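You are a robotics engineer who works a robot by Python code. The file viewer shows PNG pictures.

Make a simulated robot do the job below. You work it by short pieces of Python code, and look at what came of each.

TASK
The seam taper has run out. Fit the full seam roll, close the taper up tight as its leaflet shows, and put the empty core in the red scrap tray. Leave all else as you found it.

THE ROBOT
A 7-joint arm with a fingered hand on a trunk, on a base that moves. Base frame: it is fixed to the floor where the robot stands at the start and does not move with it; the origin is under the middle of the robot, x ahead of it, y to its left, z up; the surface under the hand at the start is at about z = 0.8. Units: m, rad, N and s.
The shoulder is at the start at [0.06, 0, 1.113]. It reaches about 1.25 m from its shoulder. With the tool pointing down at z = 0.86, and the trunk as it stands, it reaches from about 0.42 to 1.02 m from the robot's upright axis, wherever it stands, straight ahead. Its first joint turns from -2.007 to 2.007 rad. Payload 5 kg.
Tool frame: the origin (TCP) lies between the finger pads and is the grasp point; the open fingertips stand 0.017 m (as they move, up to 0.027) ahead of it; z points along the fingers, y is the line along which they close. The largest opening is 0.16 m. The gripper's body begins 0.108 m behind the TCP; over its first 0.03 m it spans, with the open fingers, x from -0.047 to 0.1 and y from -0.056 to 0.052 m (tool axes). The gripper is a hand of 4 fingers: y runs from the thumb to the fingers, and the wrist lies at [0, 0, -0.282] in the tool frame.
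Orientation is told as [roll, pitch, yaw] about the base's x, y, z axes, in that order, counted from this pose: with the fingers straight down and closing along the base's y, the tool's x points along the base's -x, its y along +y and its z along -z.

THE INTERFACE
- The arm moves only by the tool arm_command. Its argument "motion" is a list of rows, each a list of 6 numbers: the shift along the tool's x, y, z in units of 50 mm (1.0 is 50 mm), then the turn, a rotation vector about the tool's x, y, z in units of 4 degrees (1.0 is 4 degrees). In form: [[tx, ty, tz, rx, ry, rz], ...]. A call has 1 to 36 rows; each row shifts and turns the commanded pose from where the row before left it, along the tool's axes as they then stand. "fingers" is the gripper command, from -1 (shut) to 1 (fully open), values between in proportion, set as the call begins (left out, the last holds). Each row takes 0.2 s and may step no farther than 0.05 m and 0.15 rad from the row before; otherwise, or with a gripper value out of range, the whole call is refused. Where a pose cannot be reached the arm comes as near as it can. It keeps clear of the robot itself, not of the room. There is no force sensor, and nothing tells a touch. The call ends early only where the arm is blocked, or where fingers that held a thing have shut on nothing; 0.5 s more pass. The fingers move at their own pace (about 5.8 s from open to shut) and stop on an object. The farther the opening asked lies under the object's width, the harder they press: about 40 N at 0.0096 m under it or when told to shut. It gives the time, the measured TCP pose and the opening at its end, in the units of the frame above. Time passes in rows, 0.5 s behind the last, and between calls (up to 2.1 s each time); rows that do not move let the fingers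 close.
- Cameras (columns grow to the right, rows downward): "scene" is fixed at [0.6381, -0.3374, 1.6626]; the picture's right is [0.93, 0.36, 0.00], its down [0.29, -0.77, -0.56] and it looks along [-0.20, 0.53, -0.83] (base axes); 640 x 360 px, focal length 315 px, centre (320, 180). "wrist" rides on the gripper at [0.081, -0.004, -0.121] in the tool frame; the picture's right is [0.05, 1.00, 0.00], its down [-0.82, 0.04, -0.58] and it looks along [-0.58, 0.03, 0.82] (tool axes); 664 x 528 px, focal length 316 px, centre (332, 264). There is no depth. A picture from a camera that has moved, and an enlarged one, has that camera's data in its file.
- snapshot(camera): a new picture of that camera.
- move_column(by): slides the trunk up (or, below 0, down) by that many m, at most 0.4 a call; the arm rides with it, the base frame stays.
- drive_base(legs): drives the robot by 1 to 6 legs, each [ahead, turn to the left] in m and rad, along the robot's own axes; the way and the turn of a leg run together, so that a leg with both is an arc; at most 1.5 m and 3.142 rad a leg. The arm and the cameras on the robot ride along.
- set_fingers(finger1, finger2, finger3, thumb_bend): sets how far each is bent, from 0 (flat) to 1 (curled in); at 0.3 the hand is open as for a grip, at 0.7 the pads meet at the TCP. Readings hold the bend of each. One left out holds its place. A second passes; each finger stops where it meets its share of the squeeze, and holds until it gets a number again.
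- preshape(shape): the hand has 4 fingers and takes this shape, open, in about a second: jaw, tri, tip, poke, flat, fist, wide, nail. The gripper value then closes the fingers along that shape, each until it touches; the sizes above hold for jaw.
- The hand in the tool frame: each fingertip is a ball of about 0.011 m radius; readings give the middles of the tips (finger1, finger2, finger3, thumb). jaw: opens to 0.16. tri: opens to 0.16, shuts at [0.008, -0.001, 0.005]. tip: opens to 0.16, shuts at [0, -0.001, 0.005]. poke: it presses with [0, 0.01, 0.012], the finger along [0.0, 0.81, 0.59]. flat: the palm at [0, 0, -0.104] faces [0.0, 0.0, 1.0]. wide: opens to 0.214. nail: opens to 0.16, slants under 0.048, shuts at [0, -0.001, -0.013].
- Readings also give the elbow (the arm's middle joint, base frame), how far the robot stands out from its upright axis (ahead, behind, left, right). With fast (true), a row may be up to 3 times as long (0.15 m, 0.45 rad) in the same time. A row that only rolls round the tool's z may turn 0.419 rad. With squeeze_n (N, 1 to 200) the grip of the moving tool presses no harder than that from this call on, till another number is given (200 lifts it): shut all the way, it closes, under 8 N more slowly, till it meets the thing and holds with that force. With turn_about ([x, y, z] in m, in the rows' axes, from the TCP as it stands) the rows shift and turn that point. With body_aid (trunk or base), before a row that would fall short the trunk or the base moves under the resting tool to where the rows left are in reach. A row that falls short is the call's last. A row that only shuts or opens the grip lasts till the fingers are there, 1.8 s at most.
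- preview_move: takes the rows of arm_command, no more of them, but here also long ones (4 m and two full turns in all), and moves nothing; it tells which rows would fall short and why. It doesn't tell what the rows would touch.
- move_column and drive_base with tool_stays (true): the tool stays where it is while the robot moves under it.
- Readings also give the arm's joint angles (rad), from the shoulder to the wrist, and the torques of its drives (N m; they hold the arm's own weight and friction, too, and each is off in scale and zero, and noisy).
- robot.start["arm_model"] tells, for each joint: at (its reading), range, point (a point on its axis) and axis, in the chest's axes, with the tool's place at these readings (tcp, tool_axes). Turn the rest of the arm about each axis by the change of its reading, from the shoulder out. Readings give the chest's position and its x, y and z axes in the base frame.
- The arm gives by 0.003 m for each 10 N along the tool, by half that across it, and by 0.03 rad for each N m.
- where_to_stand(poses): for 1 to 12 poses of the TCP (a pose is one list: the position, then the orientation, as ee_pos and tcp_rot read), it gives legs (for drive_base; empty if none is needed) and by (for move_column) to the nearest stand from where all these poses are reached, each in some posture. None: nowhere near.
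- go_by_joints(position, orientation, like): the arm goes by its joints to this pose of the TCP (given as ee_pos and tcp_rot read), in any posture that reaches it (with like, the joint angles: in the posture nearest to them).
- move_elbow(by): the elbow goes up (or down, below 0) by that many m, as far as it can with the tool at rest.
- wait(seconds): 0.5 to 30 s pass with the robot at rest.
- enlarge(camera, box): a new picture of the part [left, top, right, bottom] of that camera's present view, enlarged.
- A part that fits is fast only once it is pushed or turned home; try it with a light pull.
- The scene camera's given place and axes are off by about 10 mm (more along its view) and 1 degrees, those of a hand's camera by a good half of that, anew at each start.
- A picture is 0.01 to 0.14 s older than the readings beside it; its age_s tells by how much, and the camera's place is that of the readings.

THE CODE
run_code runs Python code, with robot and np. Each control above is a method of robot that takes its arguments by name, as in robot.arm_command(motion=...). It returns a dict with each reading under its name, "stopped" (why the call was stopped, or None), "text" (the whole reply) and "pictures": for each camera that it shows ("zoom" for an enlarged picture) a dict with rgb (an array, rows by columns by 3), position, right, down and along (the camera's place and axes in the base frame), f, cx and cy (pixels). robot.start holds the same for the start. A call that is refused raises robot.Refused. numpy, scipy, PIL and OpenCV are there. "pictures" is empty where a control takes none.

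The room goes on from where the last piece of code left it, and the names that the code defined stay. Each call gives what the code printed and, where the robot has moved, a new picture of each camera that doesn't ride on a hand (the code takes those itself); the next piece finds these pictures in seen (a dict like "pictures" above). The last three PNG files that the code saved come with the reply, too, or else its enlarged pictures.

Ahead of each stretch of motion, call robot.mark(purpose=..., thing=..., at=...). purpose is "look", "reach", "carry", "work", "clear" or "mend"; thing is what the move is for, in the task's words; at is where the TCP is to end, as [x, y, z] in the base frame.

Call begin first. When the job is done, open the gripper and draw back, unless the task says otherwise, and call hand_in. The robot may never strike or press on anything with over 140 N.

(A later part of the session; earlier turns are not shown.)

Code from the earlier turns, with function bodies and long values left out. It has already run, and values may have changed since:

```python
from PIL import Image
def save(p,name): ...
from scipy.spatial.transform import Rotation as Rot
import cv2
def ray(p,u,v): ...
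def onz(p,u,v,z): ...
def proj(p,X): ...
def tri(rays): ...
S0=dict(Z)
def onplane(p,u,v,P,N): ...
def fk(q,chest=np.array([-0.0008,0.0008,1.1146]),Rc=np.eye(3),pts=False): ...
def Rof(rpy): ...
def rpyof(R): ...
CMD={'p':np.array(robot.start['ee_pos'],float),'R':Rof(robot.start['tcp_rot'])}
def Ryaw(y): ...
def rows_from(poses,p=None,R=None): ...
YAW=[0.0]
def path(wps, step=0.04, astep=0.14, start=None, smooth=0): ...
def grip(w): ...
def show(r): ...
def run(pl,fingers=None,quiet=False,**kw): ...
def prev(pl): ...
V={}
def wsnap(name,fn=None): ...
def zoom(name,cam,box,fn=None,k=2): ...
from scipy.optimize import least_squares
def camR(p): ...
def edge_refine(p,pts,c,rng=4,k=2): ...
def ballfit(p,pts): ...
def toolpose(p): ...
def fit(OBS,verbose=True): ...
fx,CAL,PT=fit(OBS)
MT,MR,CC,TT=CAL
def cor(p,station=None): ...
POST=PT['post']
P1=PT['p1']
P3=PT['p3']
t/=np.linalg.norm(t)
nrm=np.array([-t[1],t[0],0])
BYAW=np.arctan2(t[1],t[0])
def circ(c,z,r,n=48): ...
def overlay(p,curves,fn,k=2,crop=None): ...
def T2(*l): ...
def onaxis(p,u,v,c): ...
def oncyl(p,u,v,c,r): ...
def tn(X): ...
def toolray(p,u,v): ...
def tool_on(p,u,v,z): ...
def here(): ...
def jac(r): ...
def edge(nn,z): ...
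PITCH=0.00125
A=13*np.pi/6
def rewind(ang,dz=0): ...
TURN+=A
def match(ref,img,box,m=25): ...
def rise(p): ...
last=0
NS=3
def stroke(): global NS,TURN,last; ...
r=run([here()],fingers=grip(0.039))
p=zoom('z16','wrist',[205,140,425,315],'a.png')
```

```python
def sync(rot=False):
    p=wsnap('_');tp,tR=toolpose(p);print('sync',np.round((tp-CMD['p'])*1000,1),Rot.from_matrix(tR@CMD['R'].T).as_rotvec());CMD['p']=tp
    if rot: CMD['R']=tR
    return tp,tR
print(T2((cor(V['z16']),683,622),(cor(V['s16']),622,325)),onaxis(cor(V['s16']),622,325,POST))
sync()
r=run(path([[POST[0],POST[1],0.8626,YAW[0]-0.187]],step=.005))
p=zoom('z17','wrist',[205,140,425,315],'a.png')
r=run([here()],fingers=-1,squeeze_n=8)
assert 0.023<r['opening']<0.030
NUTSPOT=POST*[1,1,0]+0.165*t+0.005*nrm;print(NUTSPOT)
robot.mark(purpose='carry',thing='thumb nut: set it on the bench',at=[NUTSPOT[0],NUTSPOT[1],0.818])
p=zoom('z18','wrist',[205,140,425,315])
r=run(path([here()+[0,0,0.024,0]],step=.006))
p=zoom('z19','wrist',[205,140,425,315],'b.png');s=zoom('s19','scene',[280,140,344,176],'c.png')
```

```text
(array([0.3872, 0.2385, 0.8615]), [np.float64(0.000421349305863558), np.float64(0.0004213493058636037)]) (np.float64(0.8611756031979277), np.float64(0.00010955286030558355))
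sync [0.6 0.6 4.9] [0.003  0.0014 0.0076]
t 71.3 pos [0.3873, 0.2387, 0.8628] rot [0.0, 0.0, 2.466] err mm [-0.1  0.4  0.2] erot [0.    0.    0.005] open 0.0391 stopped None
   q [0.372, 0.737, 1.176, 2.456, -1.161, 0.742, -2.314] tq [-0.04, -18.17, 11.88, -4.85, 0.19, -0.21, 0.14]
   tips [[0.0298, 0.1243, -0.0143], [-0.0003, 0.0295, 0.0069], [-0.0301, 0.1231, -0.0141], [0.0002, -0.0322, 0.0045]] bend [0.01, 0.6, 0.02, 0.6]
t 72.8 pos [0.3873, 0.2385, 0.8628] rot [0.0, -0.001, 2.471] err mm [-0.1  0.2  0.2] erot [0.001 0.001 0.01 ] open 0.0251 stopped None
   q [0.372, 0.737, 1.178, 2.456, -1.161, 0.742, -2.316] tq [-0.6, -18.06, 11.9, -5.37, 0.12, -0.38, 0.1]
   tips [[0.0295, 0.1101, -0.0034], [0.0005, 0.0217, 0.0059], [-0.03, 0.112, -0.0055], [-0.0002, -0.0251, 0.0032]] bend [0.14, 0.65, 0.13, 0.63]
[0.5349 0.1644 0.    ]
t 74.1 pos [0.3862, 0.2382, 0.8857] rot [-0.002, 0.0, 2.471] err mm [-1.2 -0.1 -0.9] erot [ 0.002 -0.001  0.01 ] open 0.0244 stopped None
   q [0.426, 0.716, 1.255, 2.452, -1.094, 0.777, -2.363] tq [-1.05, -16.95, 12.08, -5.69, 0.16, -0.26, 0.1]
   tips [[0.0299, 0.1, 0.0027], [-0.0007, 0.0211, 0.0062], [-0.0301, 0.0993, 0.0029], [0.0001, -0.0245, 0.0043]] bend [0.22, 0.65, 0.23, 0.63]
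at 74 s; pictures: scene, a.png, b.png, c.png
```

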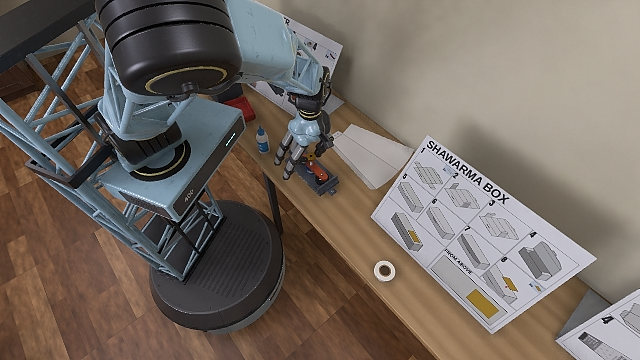

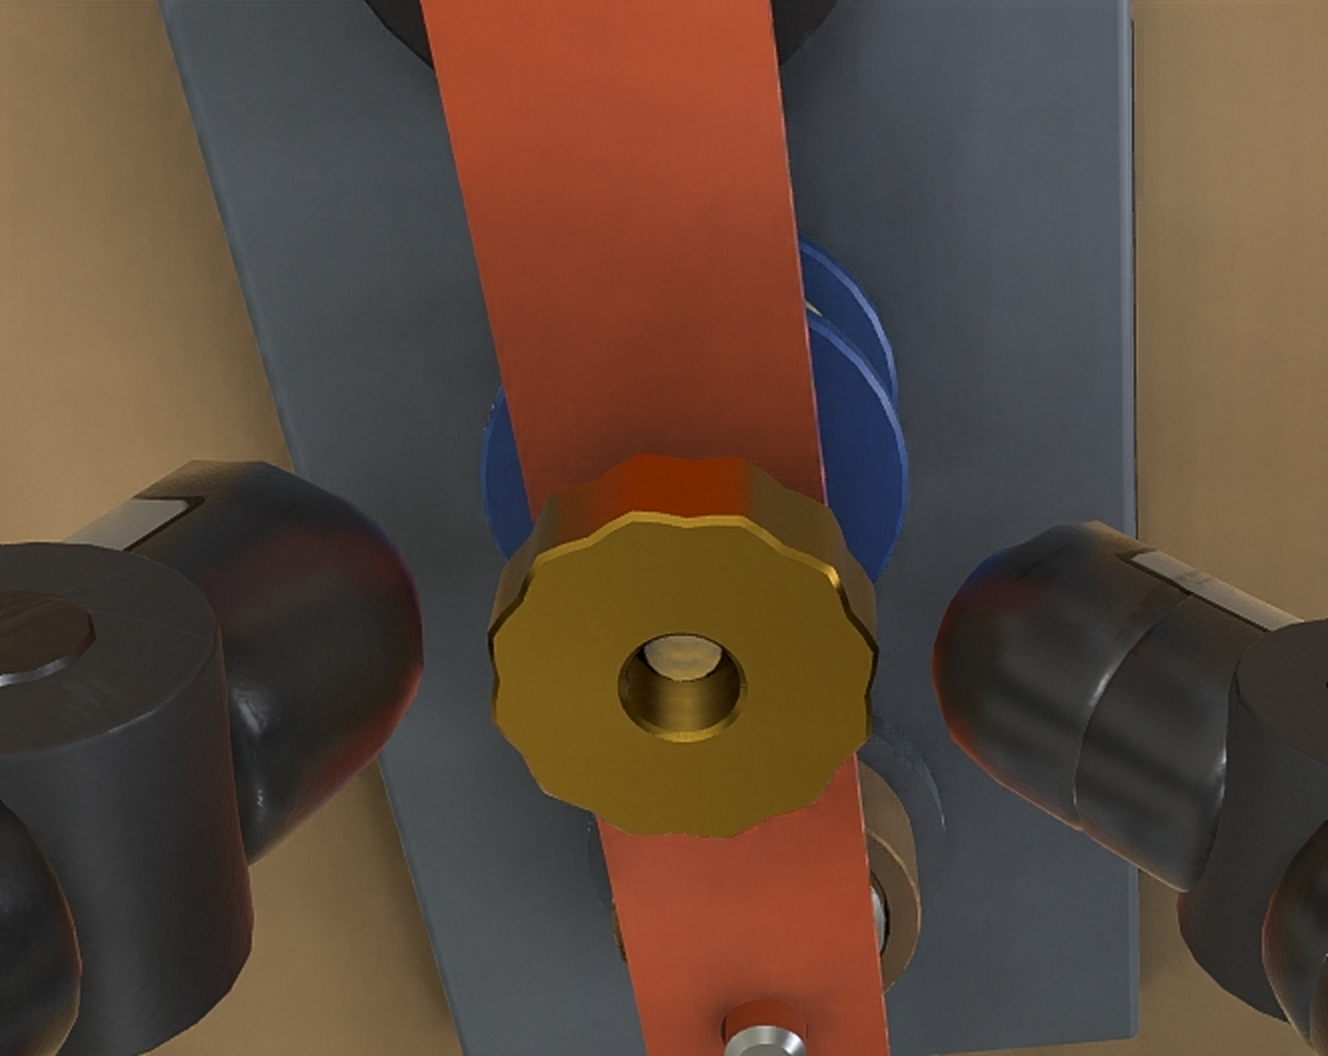

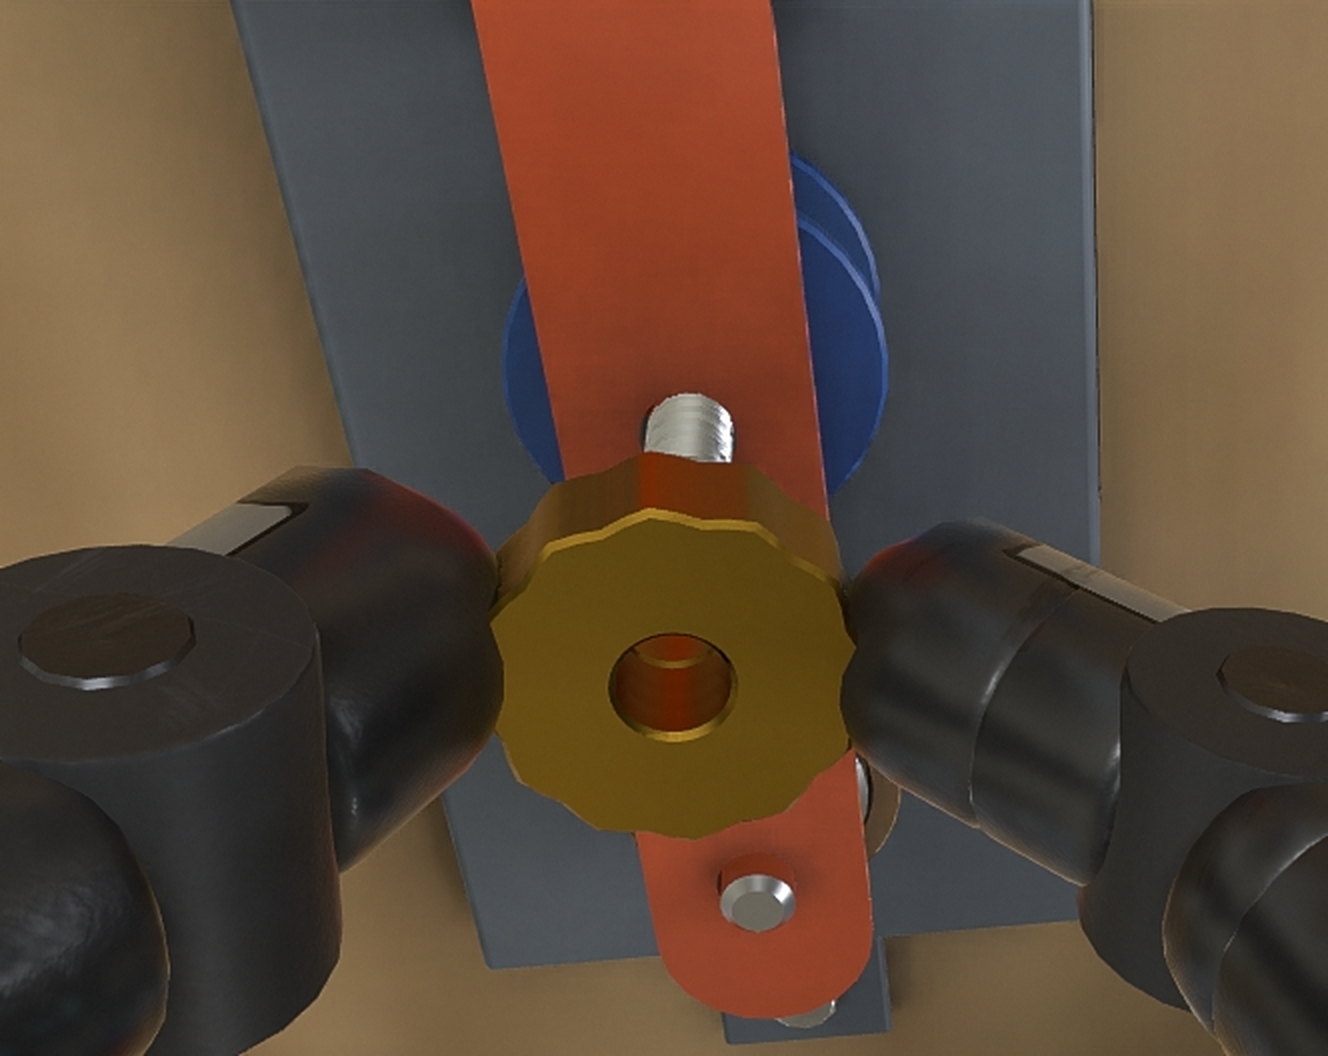

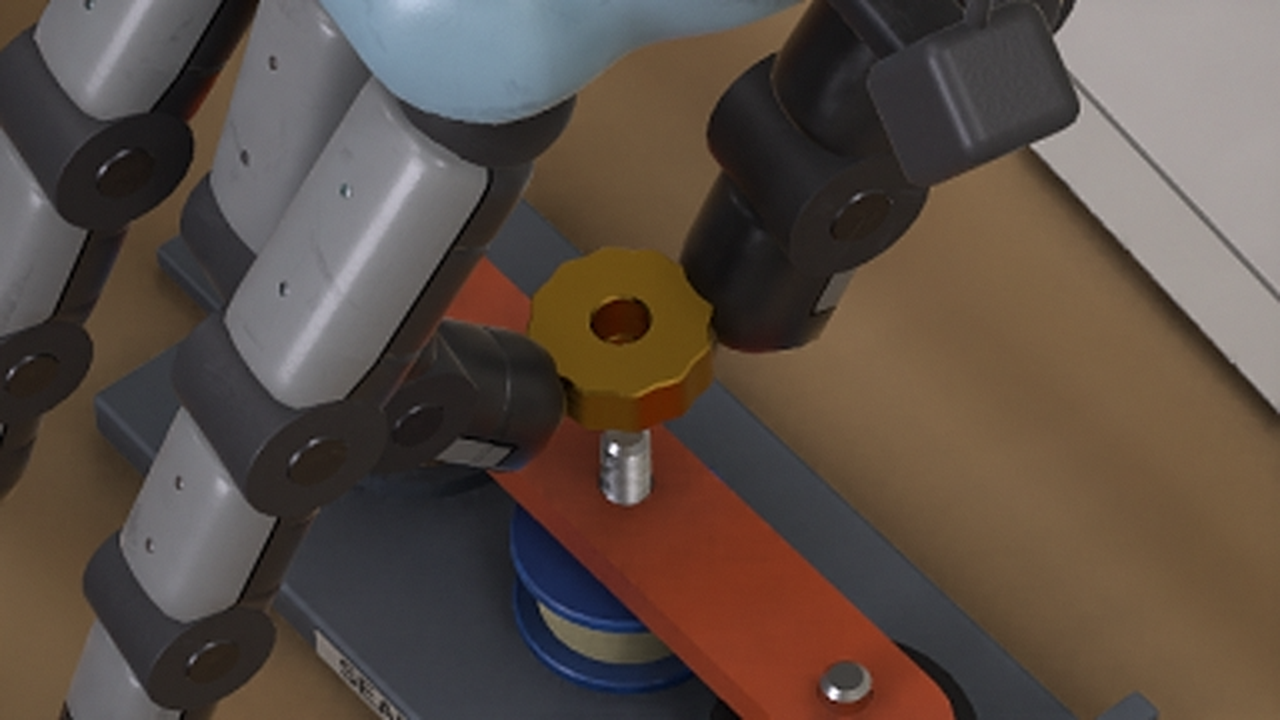

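```python
sa=cor(V['sa'])
print('table edge',tn(onz(sa,200/2,490/2,.801)),tn(onz(sa,410/2,715/2,.801)),'blank',tn(PT['bl1']),'leaflet',tn(PT['shBL']),'roll',tn(PT['roll']))
pl=path([[NUTSPOT[0],NUTSPOT[1],0.888,2.3],[NUTSPOT[0],NUTSPOT[1],0.830,2.3]],step=.025,smooth=2)
pl+=path([[NUTSPOT[0],NUTSPOT[1],0.8175,2.3]],step=.005,start=pl[-1])
print([np.round(tn(w[:3]),3) for w in pl])
prev(pl)
```

```text
table edge [-0.047  -0.1123  0.801 ] [ 0.045  -0.1123  0.801 ] blank [0.1765 0.0988 0.8037] leaflet [0.2456 0.0274 0.8037] roll [ 0.385  -0.0629  0.8119]
[array([0.023, 0.001, 0.887]), array([0.046, 0.001, 0.887]), array([0.069, 0.002, 0.887]), array([0.092, 0.003, 0.887]), array([0.115, 0.003, 0.886]), array([0.137, 0.004, 0.883]), array([0.157, 0.005, 0.873]), array([0.165, 0.005, 0.853]), array([0.165, 0.005, 0.83 ]), array([0.165, 0.005, 0.826]), array([0.165, 0.005, 0.822]), array([0.165, 0.005, 0.818])]
every row is in reach
fingertips at the last pose, as now bent (base frame): [[0.482, 0.076, 0.813], [0.52, 0.152, 0.81], [0.442, 0.121, 0.813], [0.554, 0.182, 0.812]]
at 74 s; pictures: scene
```

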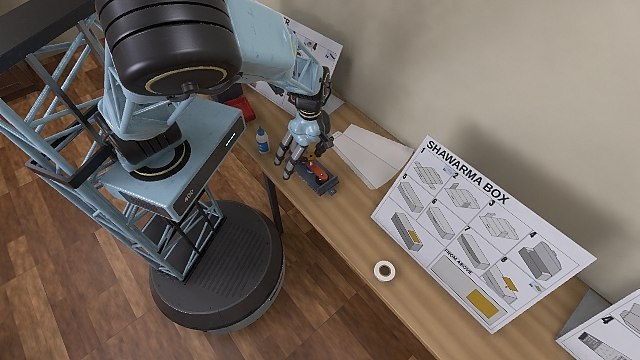

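```python
r=run(pl)
p=zoom('z20','wrist',[205,140,425,315],'a.png');s=zoom('s20','scene',[300,170,400,226],'b.png');print(toolpose(p)[0])
```

```text
t 76.7 pos [0.5353, 0.1674, 0.8192] rot [0.0, 0.001, 2.311] err mm [0.4 3.  1.7] erot [-0.001 -0.001  0.011] open 0.0244 stopped None
   q [0.497, 0.887, 1.03, 2.224, -1.199, 0.794, -2.505] tq [-1.2, -21.07, 12.37, -4.4, 0.31, -0.22, 0.11]
   tips [[0.0299, 0.1, 0.0027], [-0.0007, 0.0211, 0.0062], [-0.0301, 0.0993, 0.0029], [0.0001, -0.0245, 0.0043]] bend [0.22, 0.65, 0.23, 0.63]
[0.5347 0.1667 0.8194]
at 77 s; pictures: scene, a.png, b.png
```

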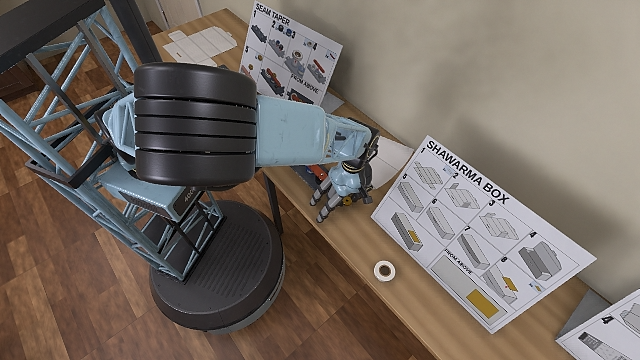

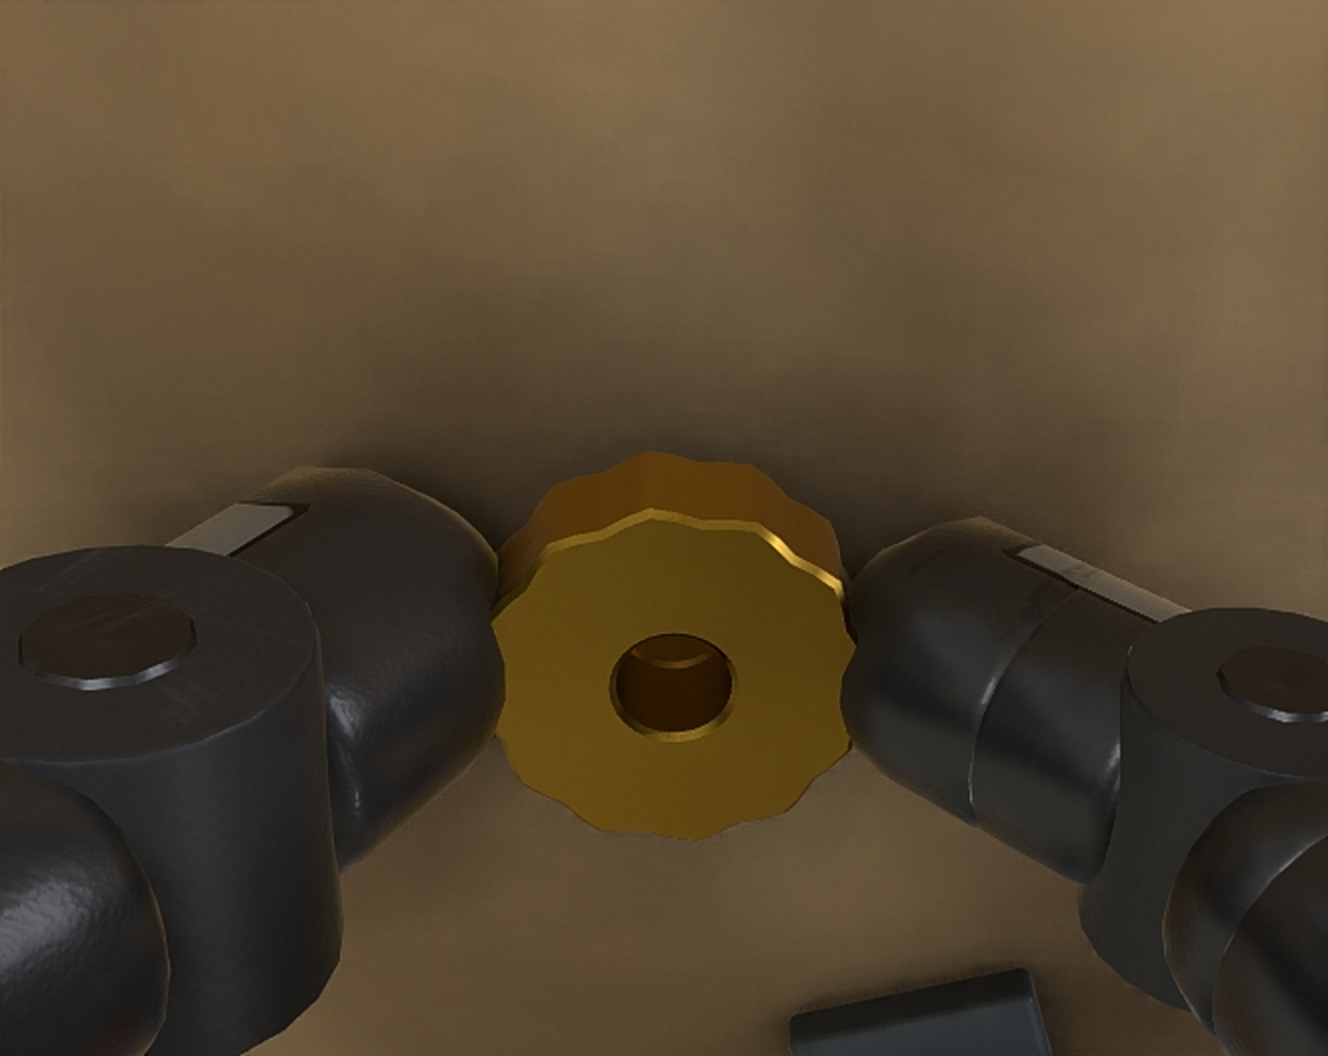

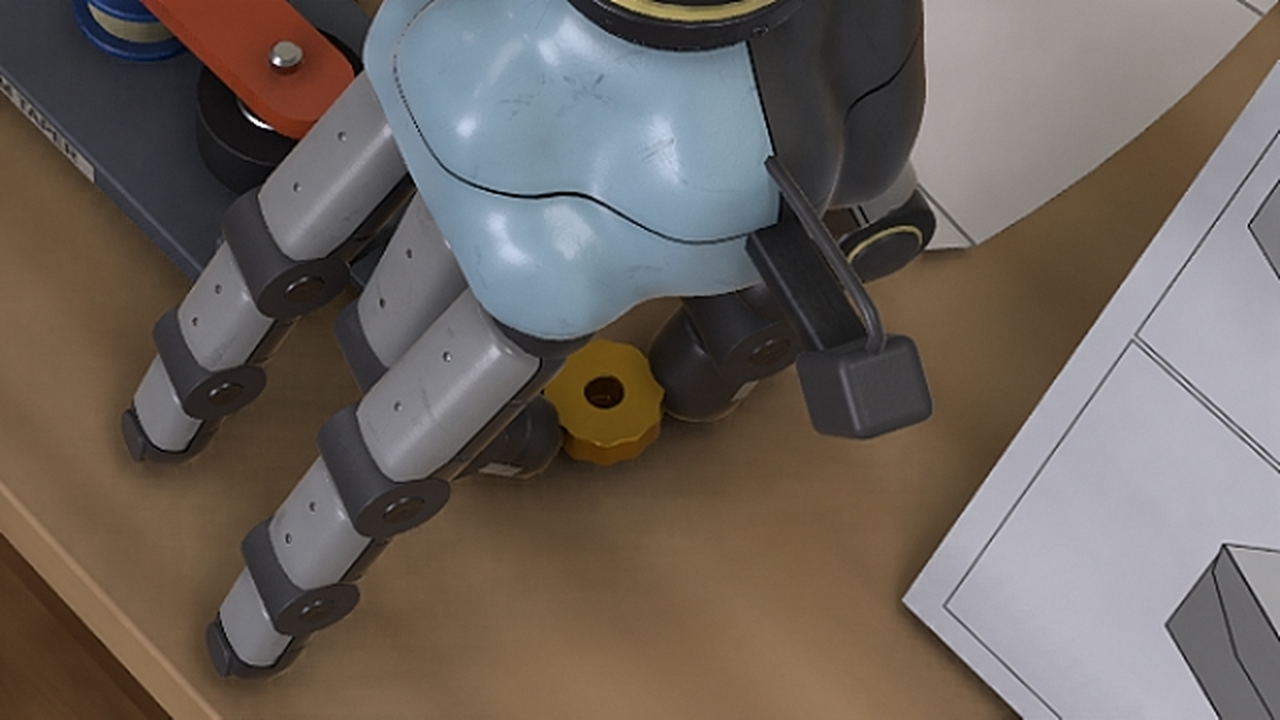

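```python
r=run([here()+[0,0,-0.002,0]])
p=zoom('z21','wrist',[205,140,425,315]);print(toolpose(p)[0],match(V['z20']['rgb'],p['rgb'],(385,475,530,515),10),match(V['z20']['rgb'],p['rgb'],(280,228,400,390),10))
robot.mark(purpose='clear',thing='thumb nut',at=CMD['p'].tolist())
r=run([here()],fingers=grip(0.042))
p=zoom('z22','wrist',[205,140,425,315],'a.png');print(toolpose(p)[0],match(V['z20']['rgb'],p['rgb'],(385,475,530,515),10),match(V['z20']['rgb'],p['rgb'],(280,228,400,390),10))
NUTPOSE=np.r_[toolpose(p)[0],YAW[0]]
s=zoom('s22','scene',[320,185,374,215],'b.png')
overlay(cor(V['s16']),[circ(POST,.829,.0175),circ(POST,.811,.0175),circ(P3,.828,.022)],'c.png')
```

```text
t 77.1 pos [0.5354, 0.1675, 0.819] rot [-0.004, -0.001, 2.311] err mm [0.5 3.1 3.5] erot [ 0.003 -0.002  0.011] open 0.0247 stopped None
   q [0.497, 0.887, 1.028, 2.225, -1.203, 0.791, -2.503] tq [-0.35, -20.36, 8.95, -3.8, -0.3, -0.26, 0.14]
   tips [[0.0299, 0.1, 0.0027], [-0.0007, 0.0211, 0.0062], [-0.0301, 0.0993, 0.0029], [0.0001, -0.0245, 0.0043]] bend [0.22, 0.65, 0.23, 0.63]
[0.5354 0.1664 0.8189] (array([1.2311, 1.7892]), np.float32(0.99113095)) (array([0.9094, 0.3747]), np.float32(0.9765612))
t 78.8 pos [0.5362, 0.166, 0.8179] rot [-0.006, -0.001, 2.311] err mm [1.3 1.6 2.4] erot [ 0.005 -0.004  0.011] open 0.0449 stopped None
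   q [0.497, 0.887, 1.028, 2.224, -1.204, 0.789, -2.503] tq [-0.87, -20.56, 9.27, -2.23, 0.6, 1.09, 0.08]
   tips [[0.03, 0.1222, -0.0122], [0.0007, 0.0285, 0.0049], [-0.0305, 0.1213, -0.0119], [0.0006, -0.0361, 0.004]] bend [0.04, 0.61, 0.05, 0.58]
[0.5358 0.1663 0.8183] (array([2.0616, 4.932 ]), np.float32(0.9886767)) (array([ 0.6439, -6.0035]), np.float32(0.89013207))
at 79 s; pictures: scene, a.png, b.png, c.png
```

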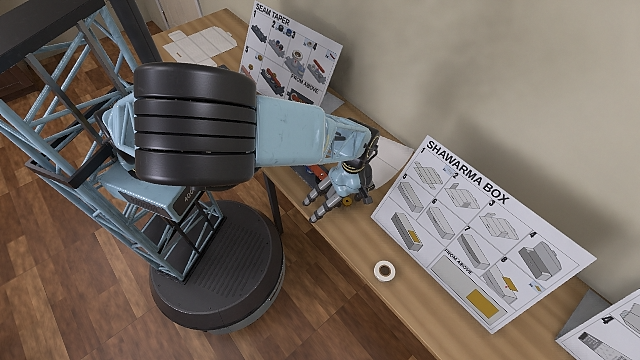

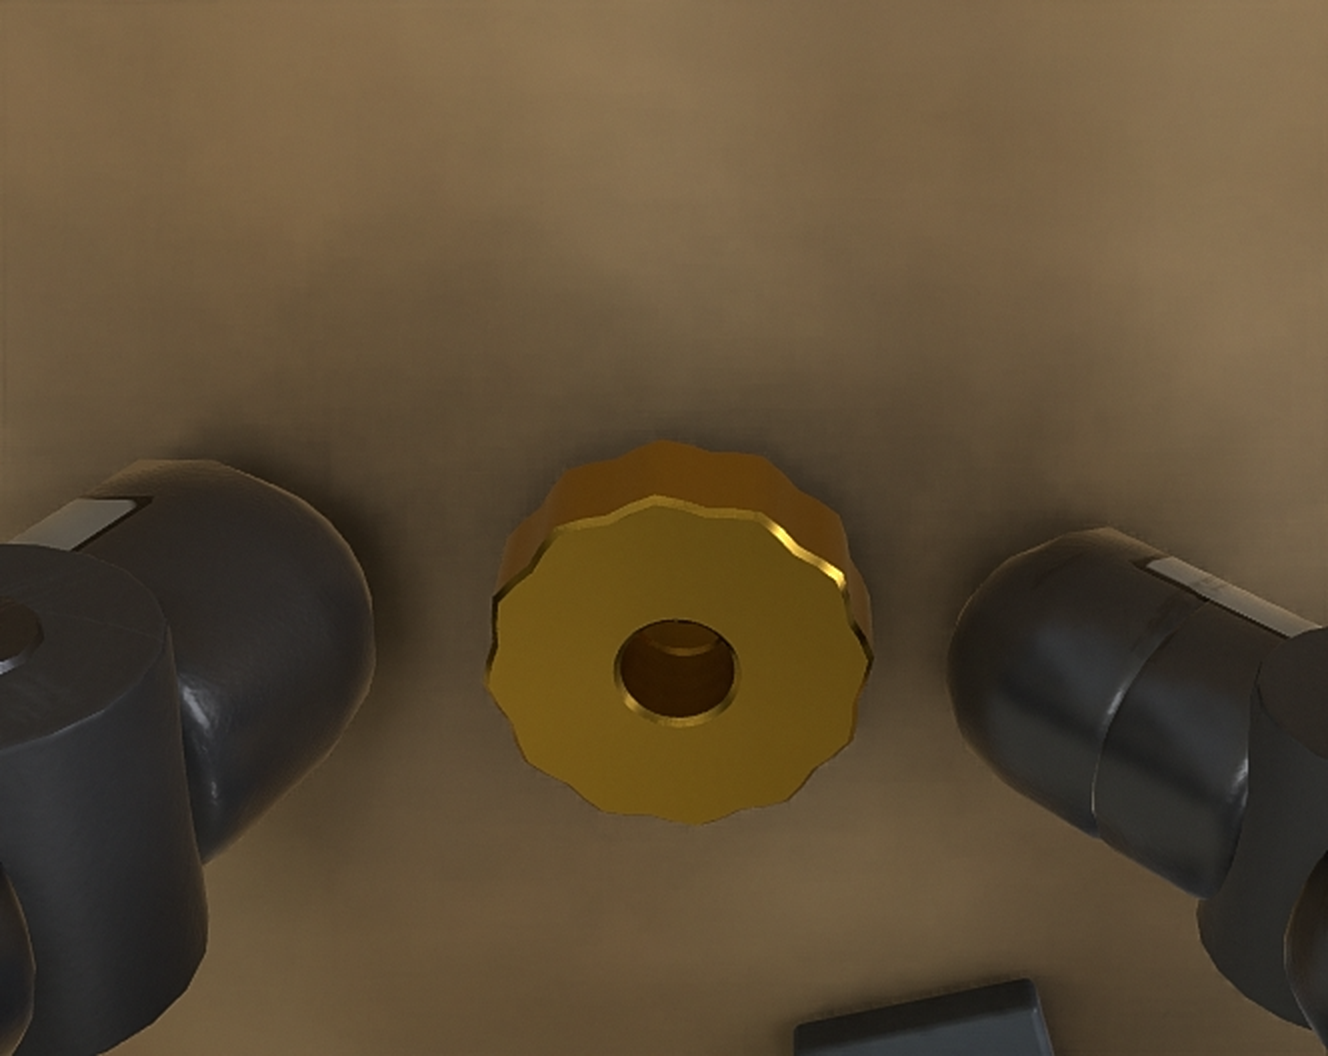

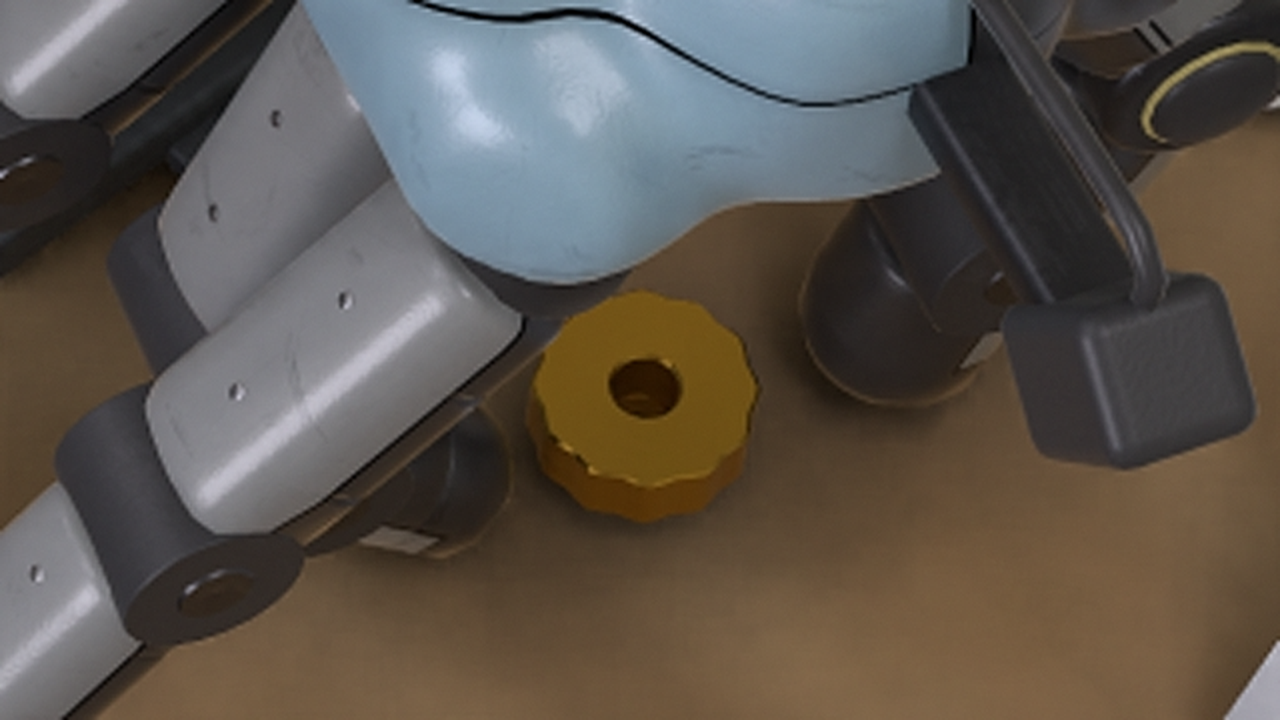

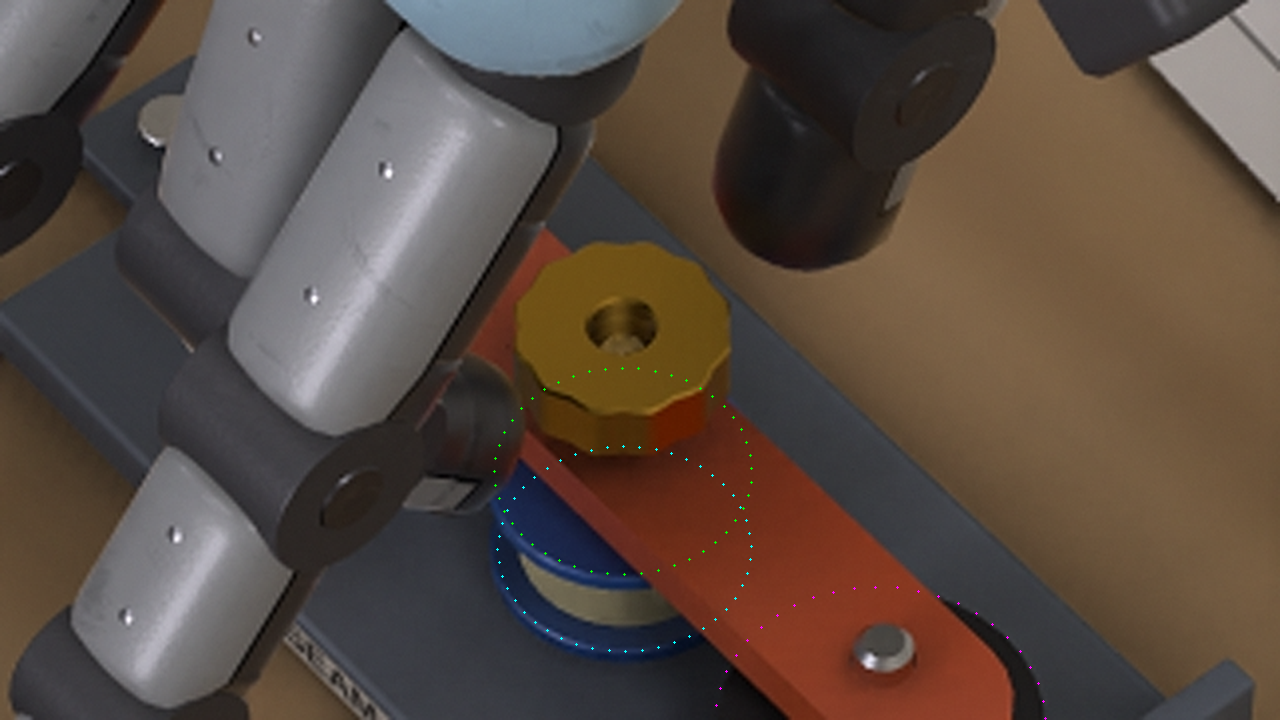

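```python
def totool(p,X): tp,tR=toolpose(p);return tR.T@(X-tp)
X,e=T2((cor(V['z20']),107,638),(cor(V['s20']),768,350));print('thumb dist disc',totool(V['z20'],X),e)
X,e=T2((cor(V['z19']),107,638),(cor(V['s19']),862,213));print('thumb dist disc',totool(V['z19'],X),e)
X,e=T2((cor(V['z19']),1298,680),(cor(V['s19']),419,424));print('finger dist disc',totool(V['z19'],X),e)
print('w3 thumb mid',toolray(V['w3'],122,615),[ (lambda o,d:o+d*(x-o[0])/d[0])(*toolray(V['w3'],u,v)) for u,v,x in[(122,615,.02),(373,490,.017),(908,516,.014),(1058,667,.014)]])
print('nut',T2((cor(V['z22']),678,672),(cor(V['s22']),645,388)))
NUTXY=T2((cor(V['z22']),678,672),(cor(V['s22']),645,388))[0]
print(tn(PT['bot']),tn(PT['lf']))
w3=cor(V['w3'],3);scc=cor(V['sc'])
sc3=cor(S0['c'])
for n,a_,b_ in[('near-back',(622,862),(730,303)),('far-back',(594,934),(640,148)),('far-front',(708,950),(447,211))]:
    X,e=T2((w3,*a_),(sc3,*b_));print(n,X,tn(X),e)
print(onz(w3,754/2,880/2,.83))
```

```text
thumb dist disc [ 0.0069 -0.0385 -0.0072] [np.float64(0.0004585868913971858), np.float64(0.0004585868913973792)]
thumb dist disc [ 0.016  -0.0341 -0.0209] [np.float64(0.0003910317242284122), np.float64(0.00039103172422836165)]
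finger dist disc [ 0.0119  0.0402 -0.0123] [np.float64(0.00024002768997966644), np.float64(0.0002400276899796237)]
w3 thumb mid (array([ 0.0772,  0.0021, -0.1172]), array([-0.5543, -0.6185,  0.5569])) [array([ 0.02  , -0.0617, -0.0597]), array([ 0.017 , -0.0453, -0.0238]), array([ 0.014 ,  0.0511, -0.0187]), array([ 0.014 ,  0.0607, -0.0557])]
nut (array([0.5339, 0.1694, 0.81  ]), [np.float64(2.9758311471182612e-05), np.float64(2.975831147112447e-05)])
[-0.1745 -0.0648  0.9223] [-0.1489  0.1243  0.8039]
near-back [0.1017 0.3934 0.8217] [-0.3251  0.0008  0.8217] [np.float64(0.0008674727596648588), np.float64(0.0008674727596650407)]
far-back [0.0253 0.4577 0.8251] [-0.4229  0.021   0.8251] [np.float64(0.00029719872639350777), np.float64(0.00029719872639339876)]
far-front [-0.0281  0.3911  0.8278] [-0.4382 -0.063   0.8278] [np.float64(0.00028938104411598627), np.float64(0.0002893810441160711)]
[0.0592 0.3213 0.83  ]
at 79 s; pictures: none, as the robot has not moved
```

```python
NUTXY=onz(cor(V['z22']),678/2,672/2,.815);print(NUTXY,onz(cor(V['s22']),645/2,388/2,.815))
YAW[0]+=0.009;CMD['R']=Ryaw(YAW[0]);CMD['p']=CMD['p']+[0.0003,0.001,0.0005]
def W(tt,nn,z): return POST*[1,1,0]+tt*t+nn*nrm+[0,0,z]
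YB=BYAW+np.pi;GB=-0.017;ZB=0.8432
robot.mark(purpose='reach',thing='orange bar of the seam taper',at=W(GB,0,ZB).tolist())
pl=path([here()+[0,0,0.07,0],np.r_[W(GB,0,.885),YB],np.r_[W(GB,0,ZB+.005),YB]],step=.025,smooth=2)
print([np.round(tn(w[:3]),3) for w in pl])
r=run(pl,fingers=grip(0.038))
sync()
p=zoom('z23','wrist',[150,60,480,322],'a.png')
```

```text
[0.536  0.1669 0.815 ] [0.5344 0.1665 0.815 ]
[array([0.165, 0.006, 0.839]), array([0.161, 0.006, 0.862]), array([0.144, 0.005, 0.876]), array([0.122, 0.005, 0.883]), array([0.099, 0.004, 0.885]), array([0.075, 0.003, 0.886]), array([0.052, 0.002, 0.885]), array([0.029, 0.002, 0.884]), array([0.006, 0.001, 0.88 ]), array([-0.015,  0.   ,  0.871]), array([-0.017,  0.   ,  0.848])]
t 81.7 pos [0.3719, 0.2469, 0.8444] rot [0.004, -0.001, 2.644] err mm [-0.5  0.5 -3.8] erot [-0.003  0.003 -0.003] open 0.0379 stopped None
   q [0.312, 0.778, 1.152, 2.471, -1.239, 0.747, -2.381] tq [-0.55, -19.25, 12.04, -4.55, 0.23, -0.18, 0.11]
   tips [[0.03, 0.1222, -0.0122], [0.0, 0.0295, 0.0059], [-0.0302, 0.1247, -0.0152], [-0.0006, -0.0322, 0.0035]] bend [0.03, 0.61, 0.01, 0.6]
sync [-0.5  0.1 -3.5] [-0.003   0.0024 -0.0028]
at 82 s; pictures: scene, a.png
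```

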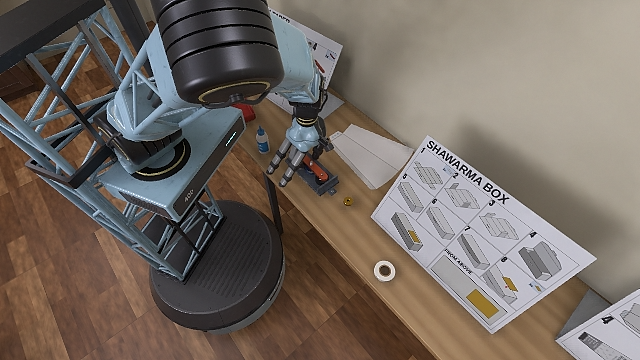

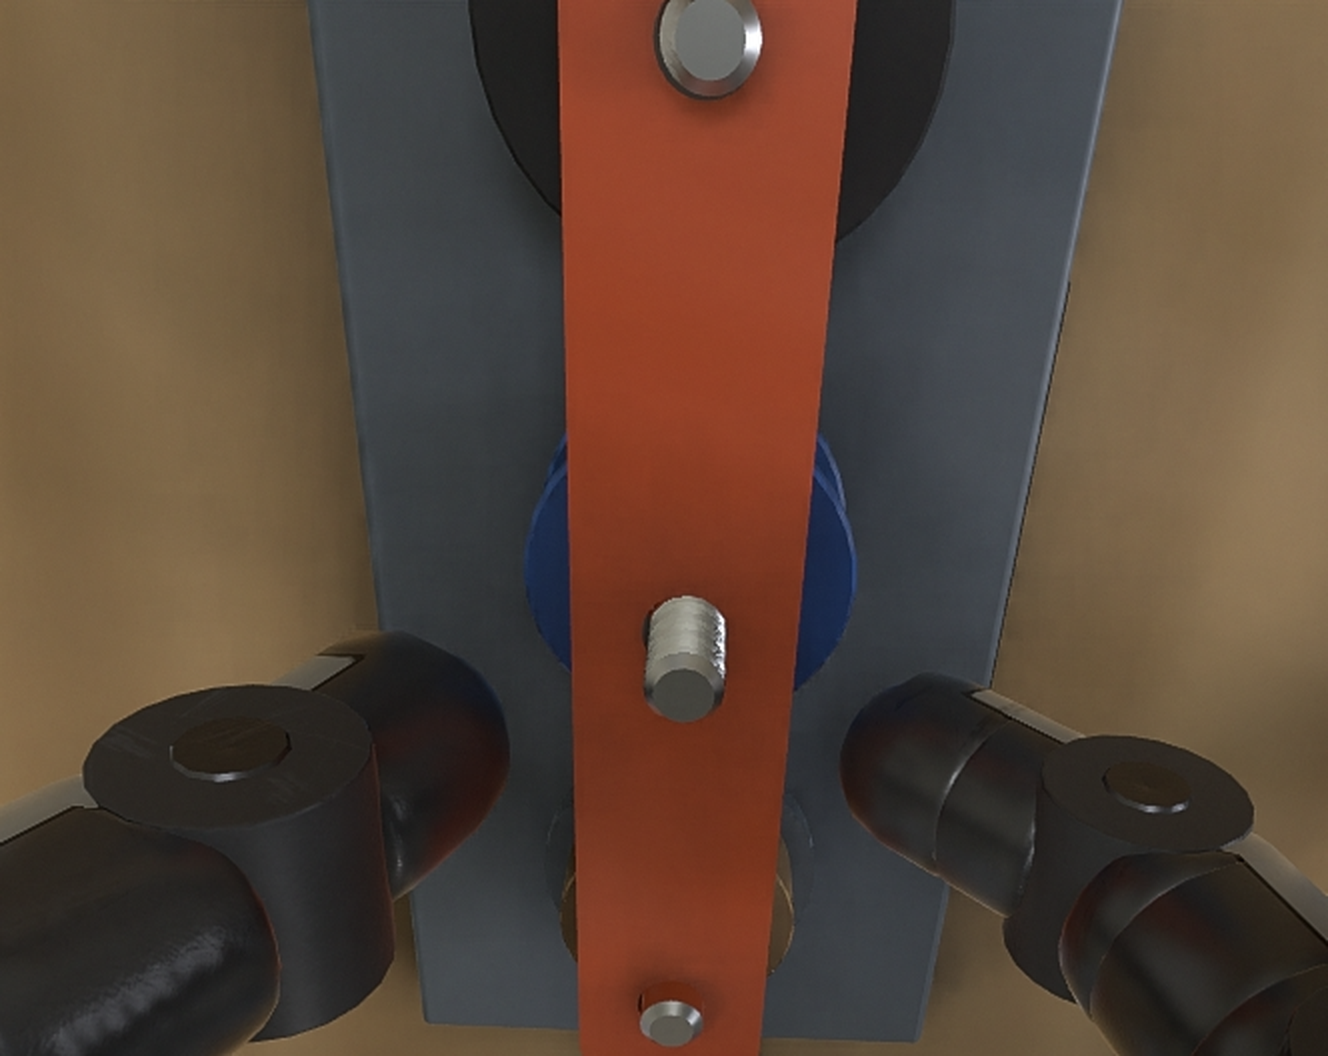

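```python
def pnp(p,obs):
    tp,tR=toolpose(p)
    def res(x):
        R=Rot.from_rotvec(x[3:]).as_matrix()@tR;P=tp+x[:3];o=[]
        for X,uv in obs:
            d=(R@MR).T@(X-P-R@MT);o+=list((2*(d[:2]/d[2]*p['f']+[p['cx'],p['cy']])-uv)/1.5)
        return np.r_[o,x[:3]/.0005,x[3:]/.002]
    so=least_squares(res,np.zeros(6),x_scale=1e-3);x=so.x;print('pnp',x[:3]*1000,x[3:],np.round(so.fun[:-6]*1.5,1))
    return tp+x[:3],Rot.from_rotvec(x[3:]).as_matrix()@tR
tp,tR=pnp(p,[(P3,(711,39)),(POST,(683,695)),(P1,(671,1028))]);print(tn(tp),rpyof(tR),YB)
CMD['p']=tp
r=run([np.r_[W(GB,-0.0003,ZB),YB]],fingers=grip(0.03),quiet=True)
r=run([here()],fingers=-1,squeeze_n=12)
p=zoom('z24','wrist',[150,40,480,302],'a.png');print(tn(toolpose(p)[0]))
assert 0.018<r['opening']<0.026
robot.mark(purpose='work',thing='orange bar: lift off its pins and swing aside',at=W(0,-GB,ZB).tolist())
r=run(path([here()+[0,0,0.016,0]],step=.004))
p=zoom('z25','wrist',[150,40,480,302],'b.png');s=zoom('s25','scene',[275,143,345,183],'c.png');print(tn(toolpose(p)[0]))
```

```text
pnp [0.8689 0.2738 1.0596] [-0.     -0.0004  0.0014] [-1.  -1.7  0.8  2.  -0.2  0.2]
[-0.0169  0.0005  0.8457] [ 0.0036 -0.0003  2.6451] 2.6465397376676423
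t 83.8 pos [0.3724, 0.2464, 0.8429] rot [0.004, -0.001, 2.645] err mm [ 0.1  0.2 -0.3] erot [-0.003  0.003 -0.002] open 0.0214 stopped None
   q [0.309, 0.782, 1.145, 2.471, -1.248, 0.744, -2.375] tq [-0.43, -18.88, 12.36, -4.46, 0.14, -0.39, 0.11]
   tips [[0.0305, 0.1094, -0.003], [0.0, 0.0196, 0.0061], [-0.0302, 0.1117, -0.0045], [-0.0002, -0.0223, 0.0029]] bend [0.13, 0.66, 0.12, 0.65]
[-0.0175 -0.0011  0.8431]
t 85.0 pos [0.3727, 0.2454, 0.8596] rot [0.004, -0.001, 2.644] err mm [ 0.4 -0.8  0.4] erot [-0.003  0.003 -0.003] open 0.0212 stopped None
   q [0.351, 0.766, 1.201, 2.471, -1.196, 0.77, -2.414] tq [-0.26, -17.97, 12.16, -4.51, 0.18, -0.37, 0.07]
   tips [[0.0294, 0.1025, 0.0021], [0.0, 0.0196, 0.0061], [-0.0297, 0.1018, 0.0024], [-0.0002, -0.0223, 0.0029]] bend [0.19, 0.66, 0.19, 0.65]
[-0.0164 -0.0014  0.8596]
at 85 s; pictures: scene, a.png, b.png, c.png
```

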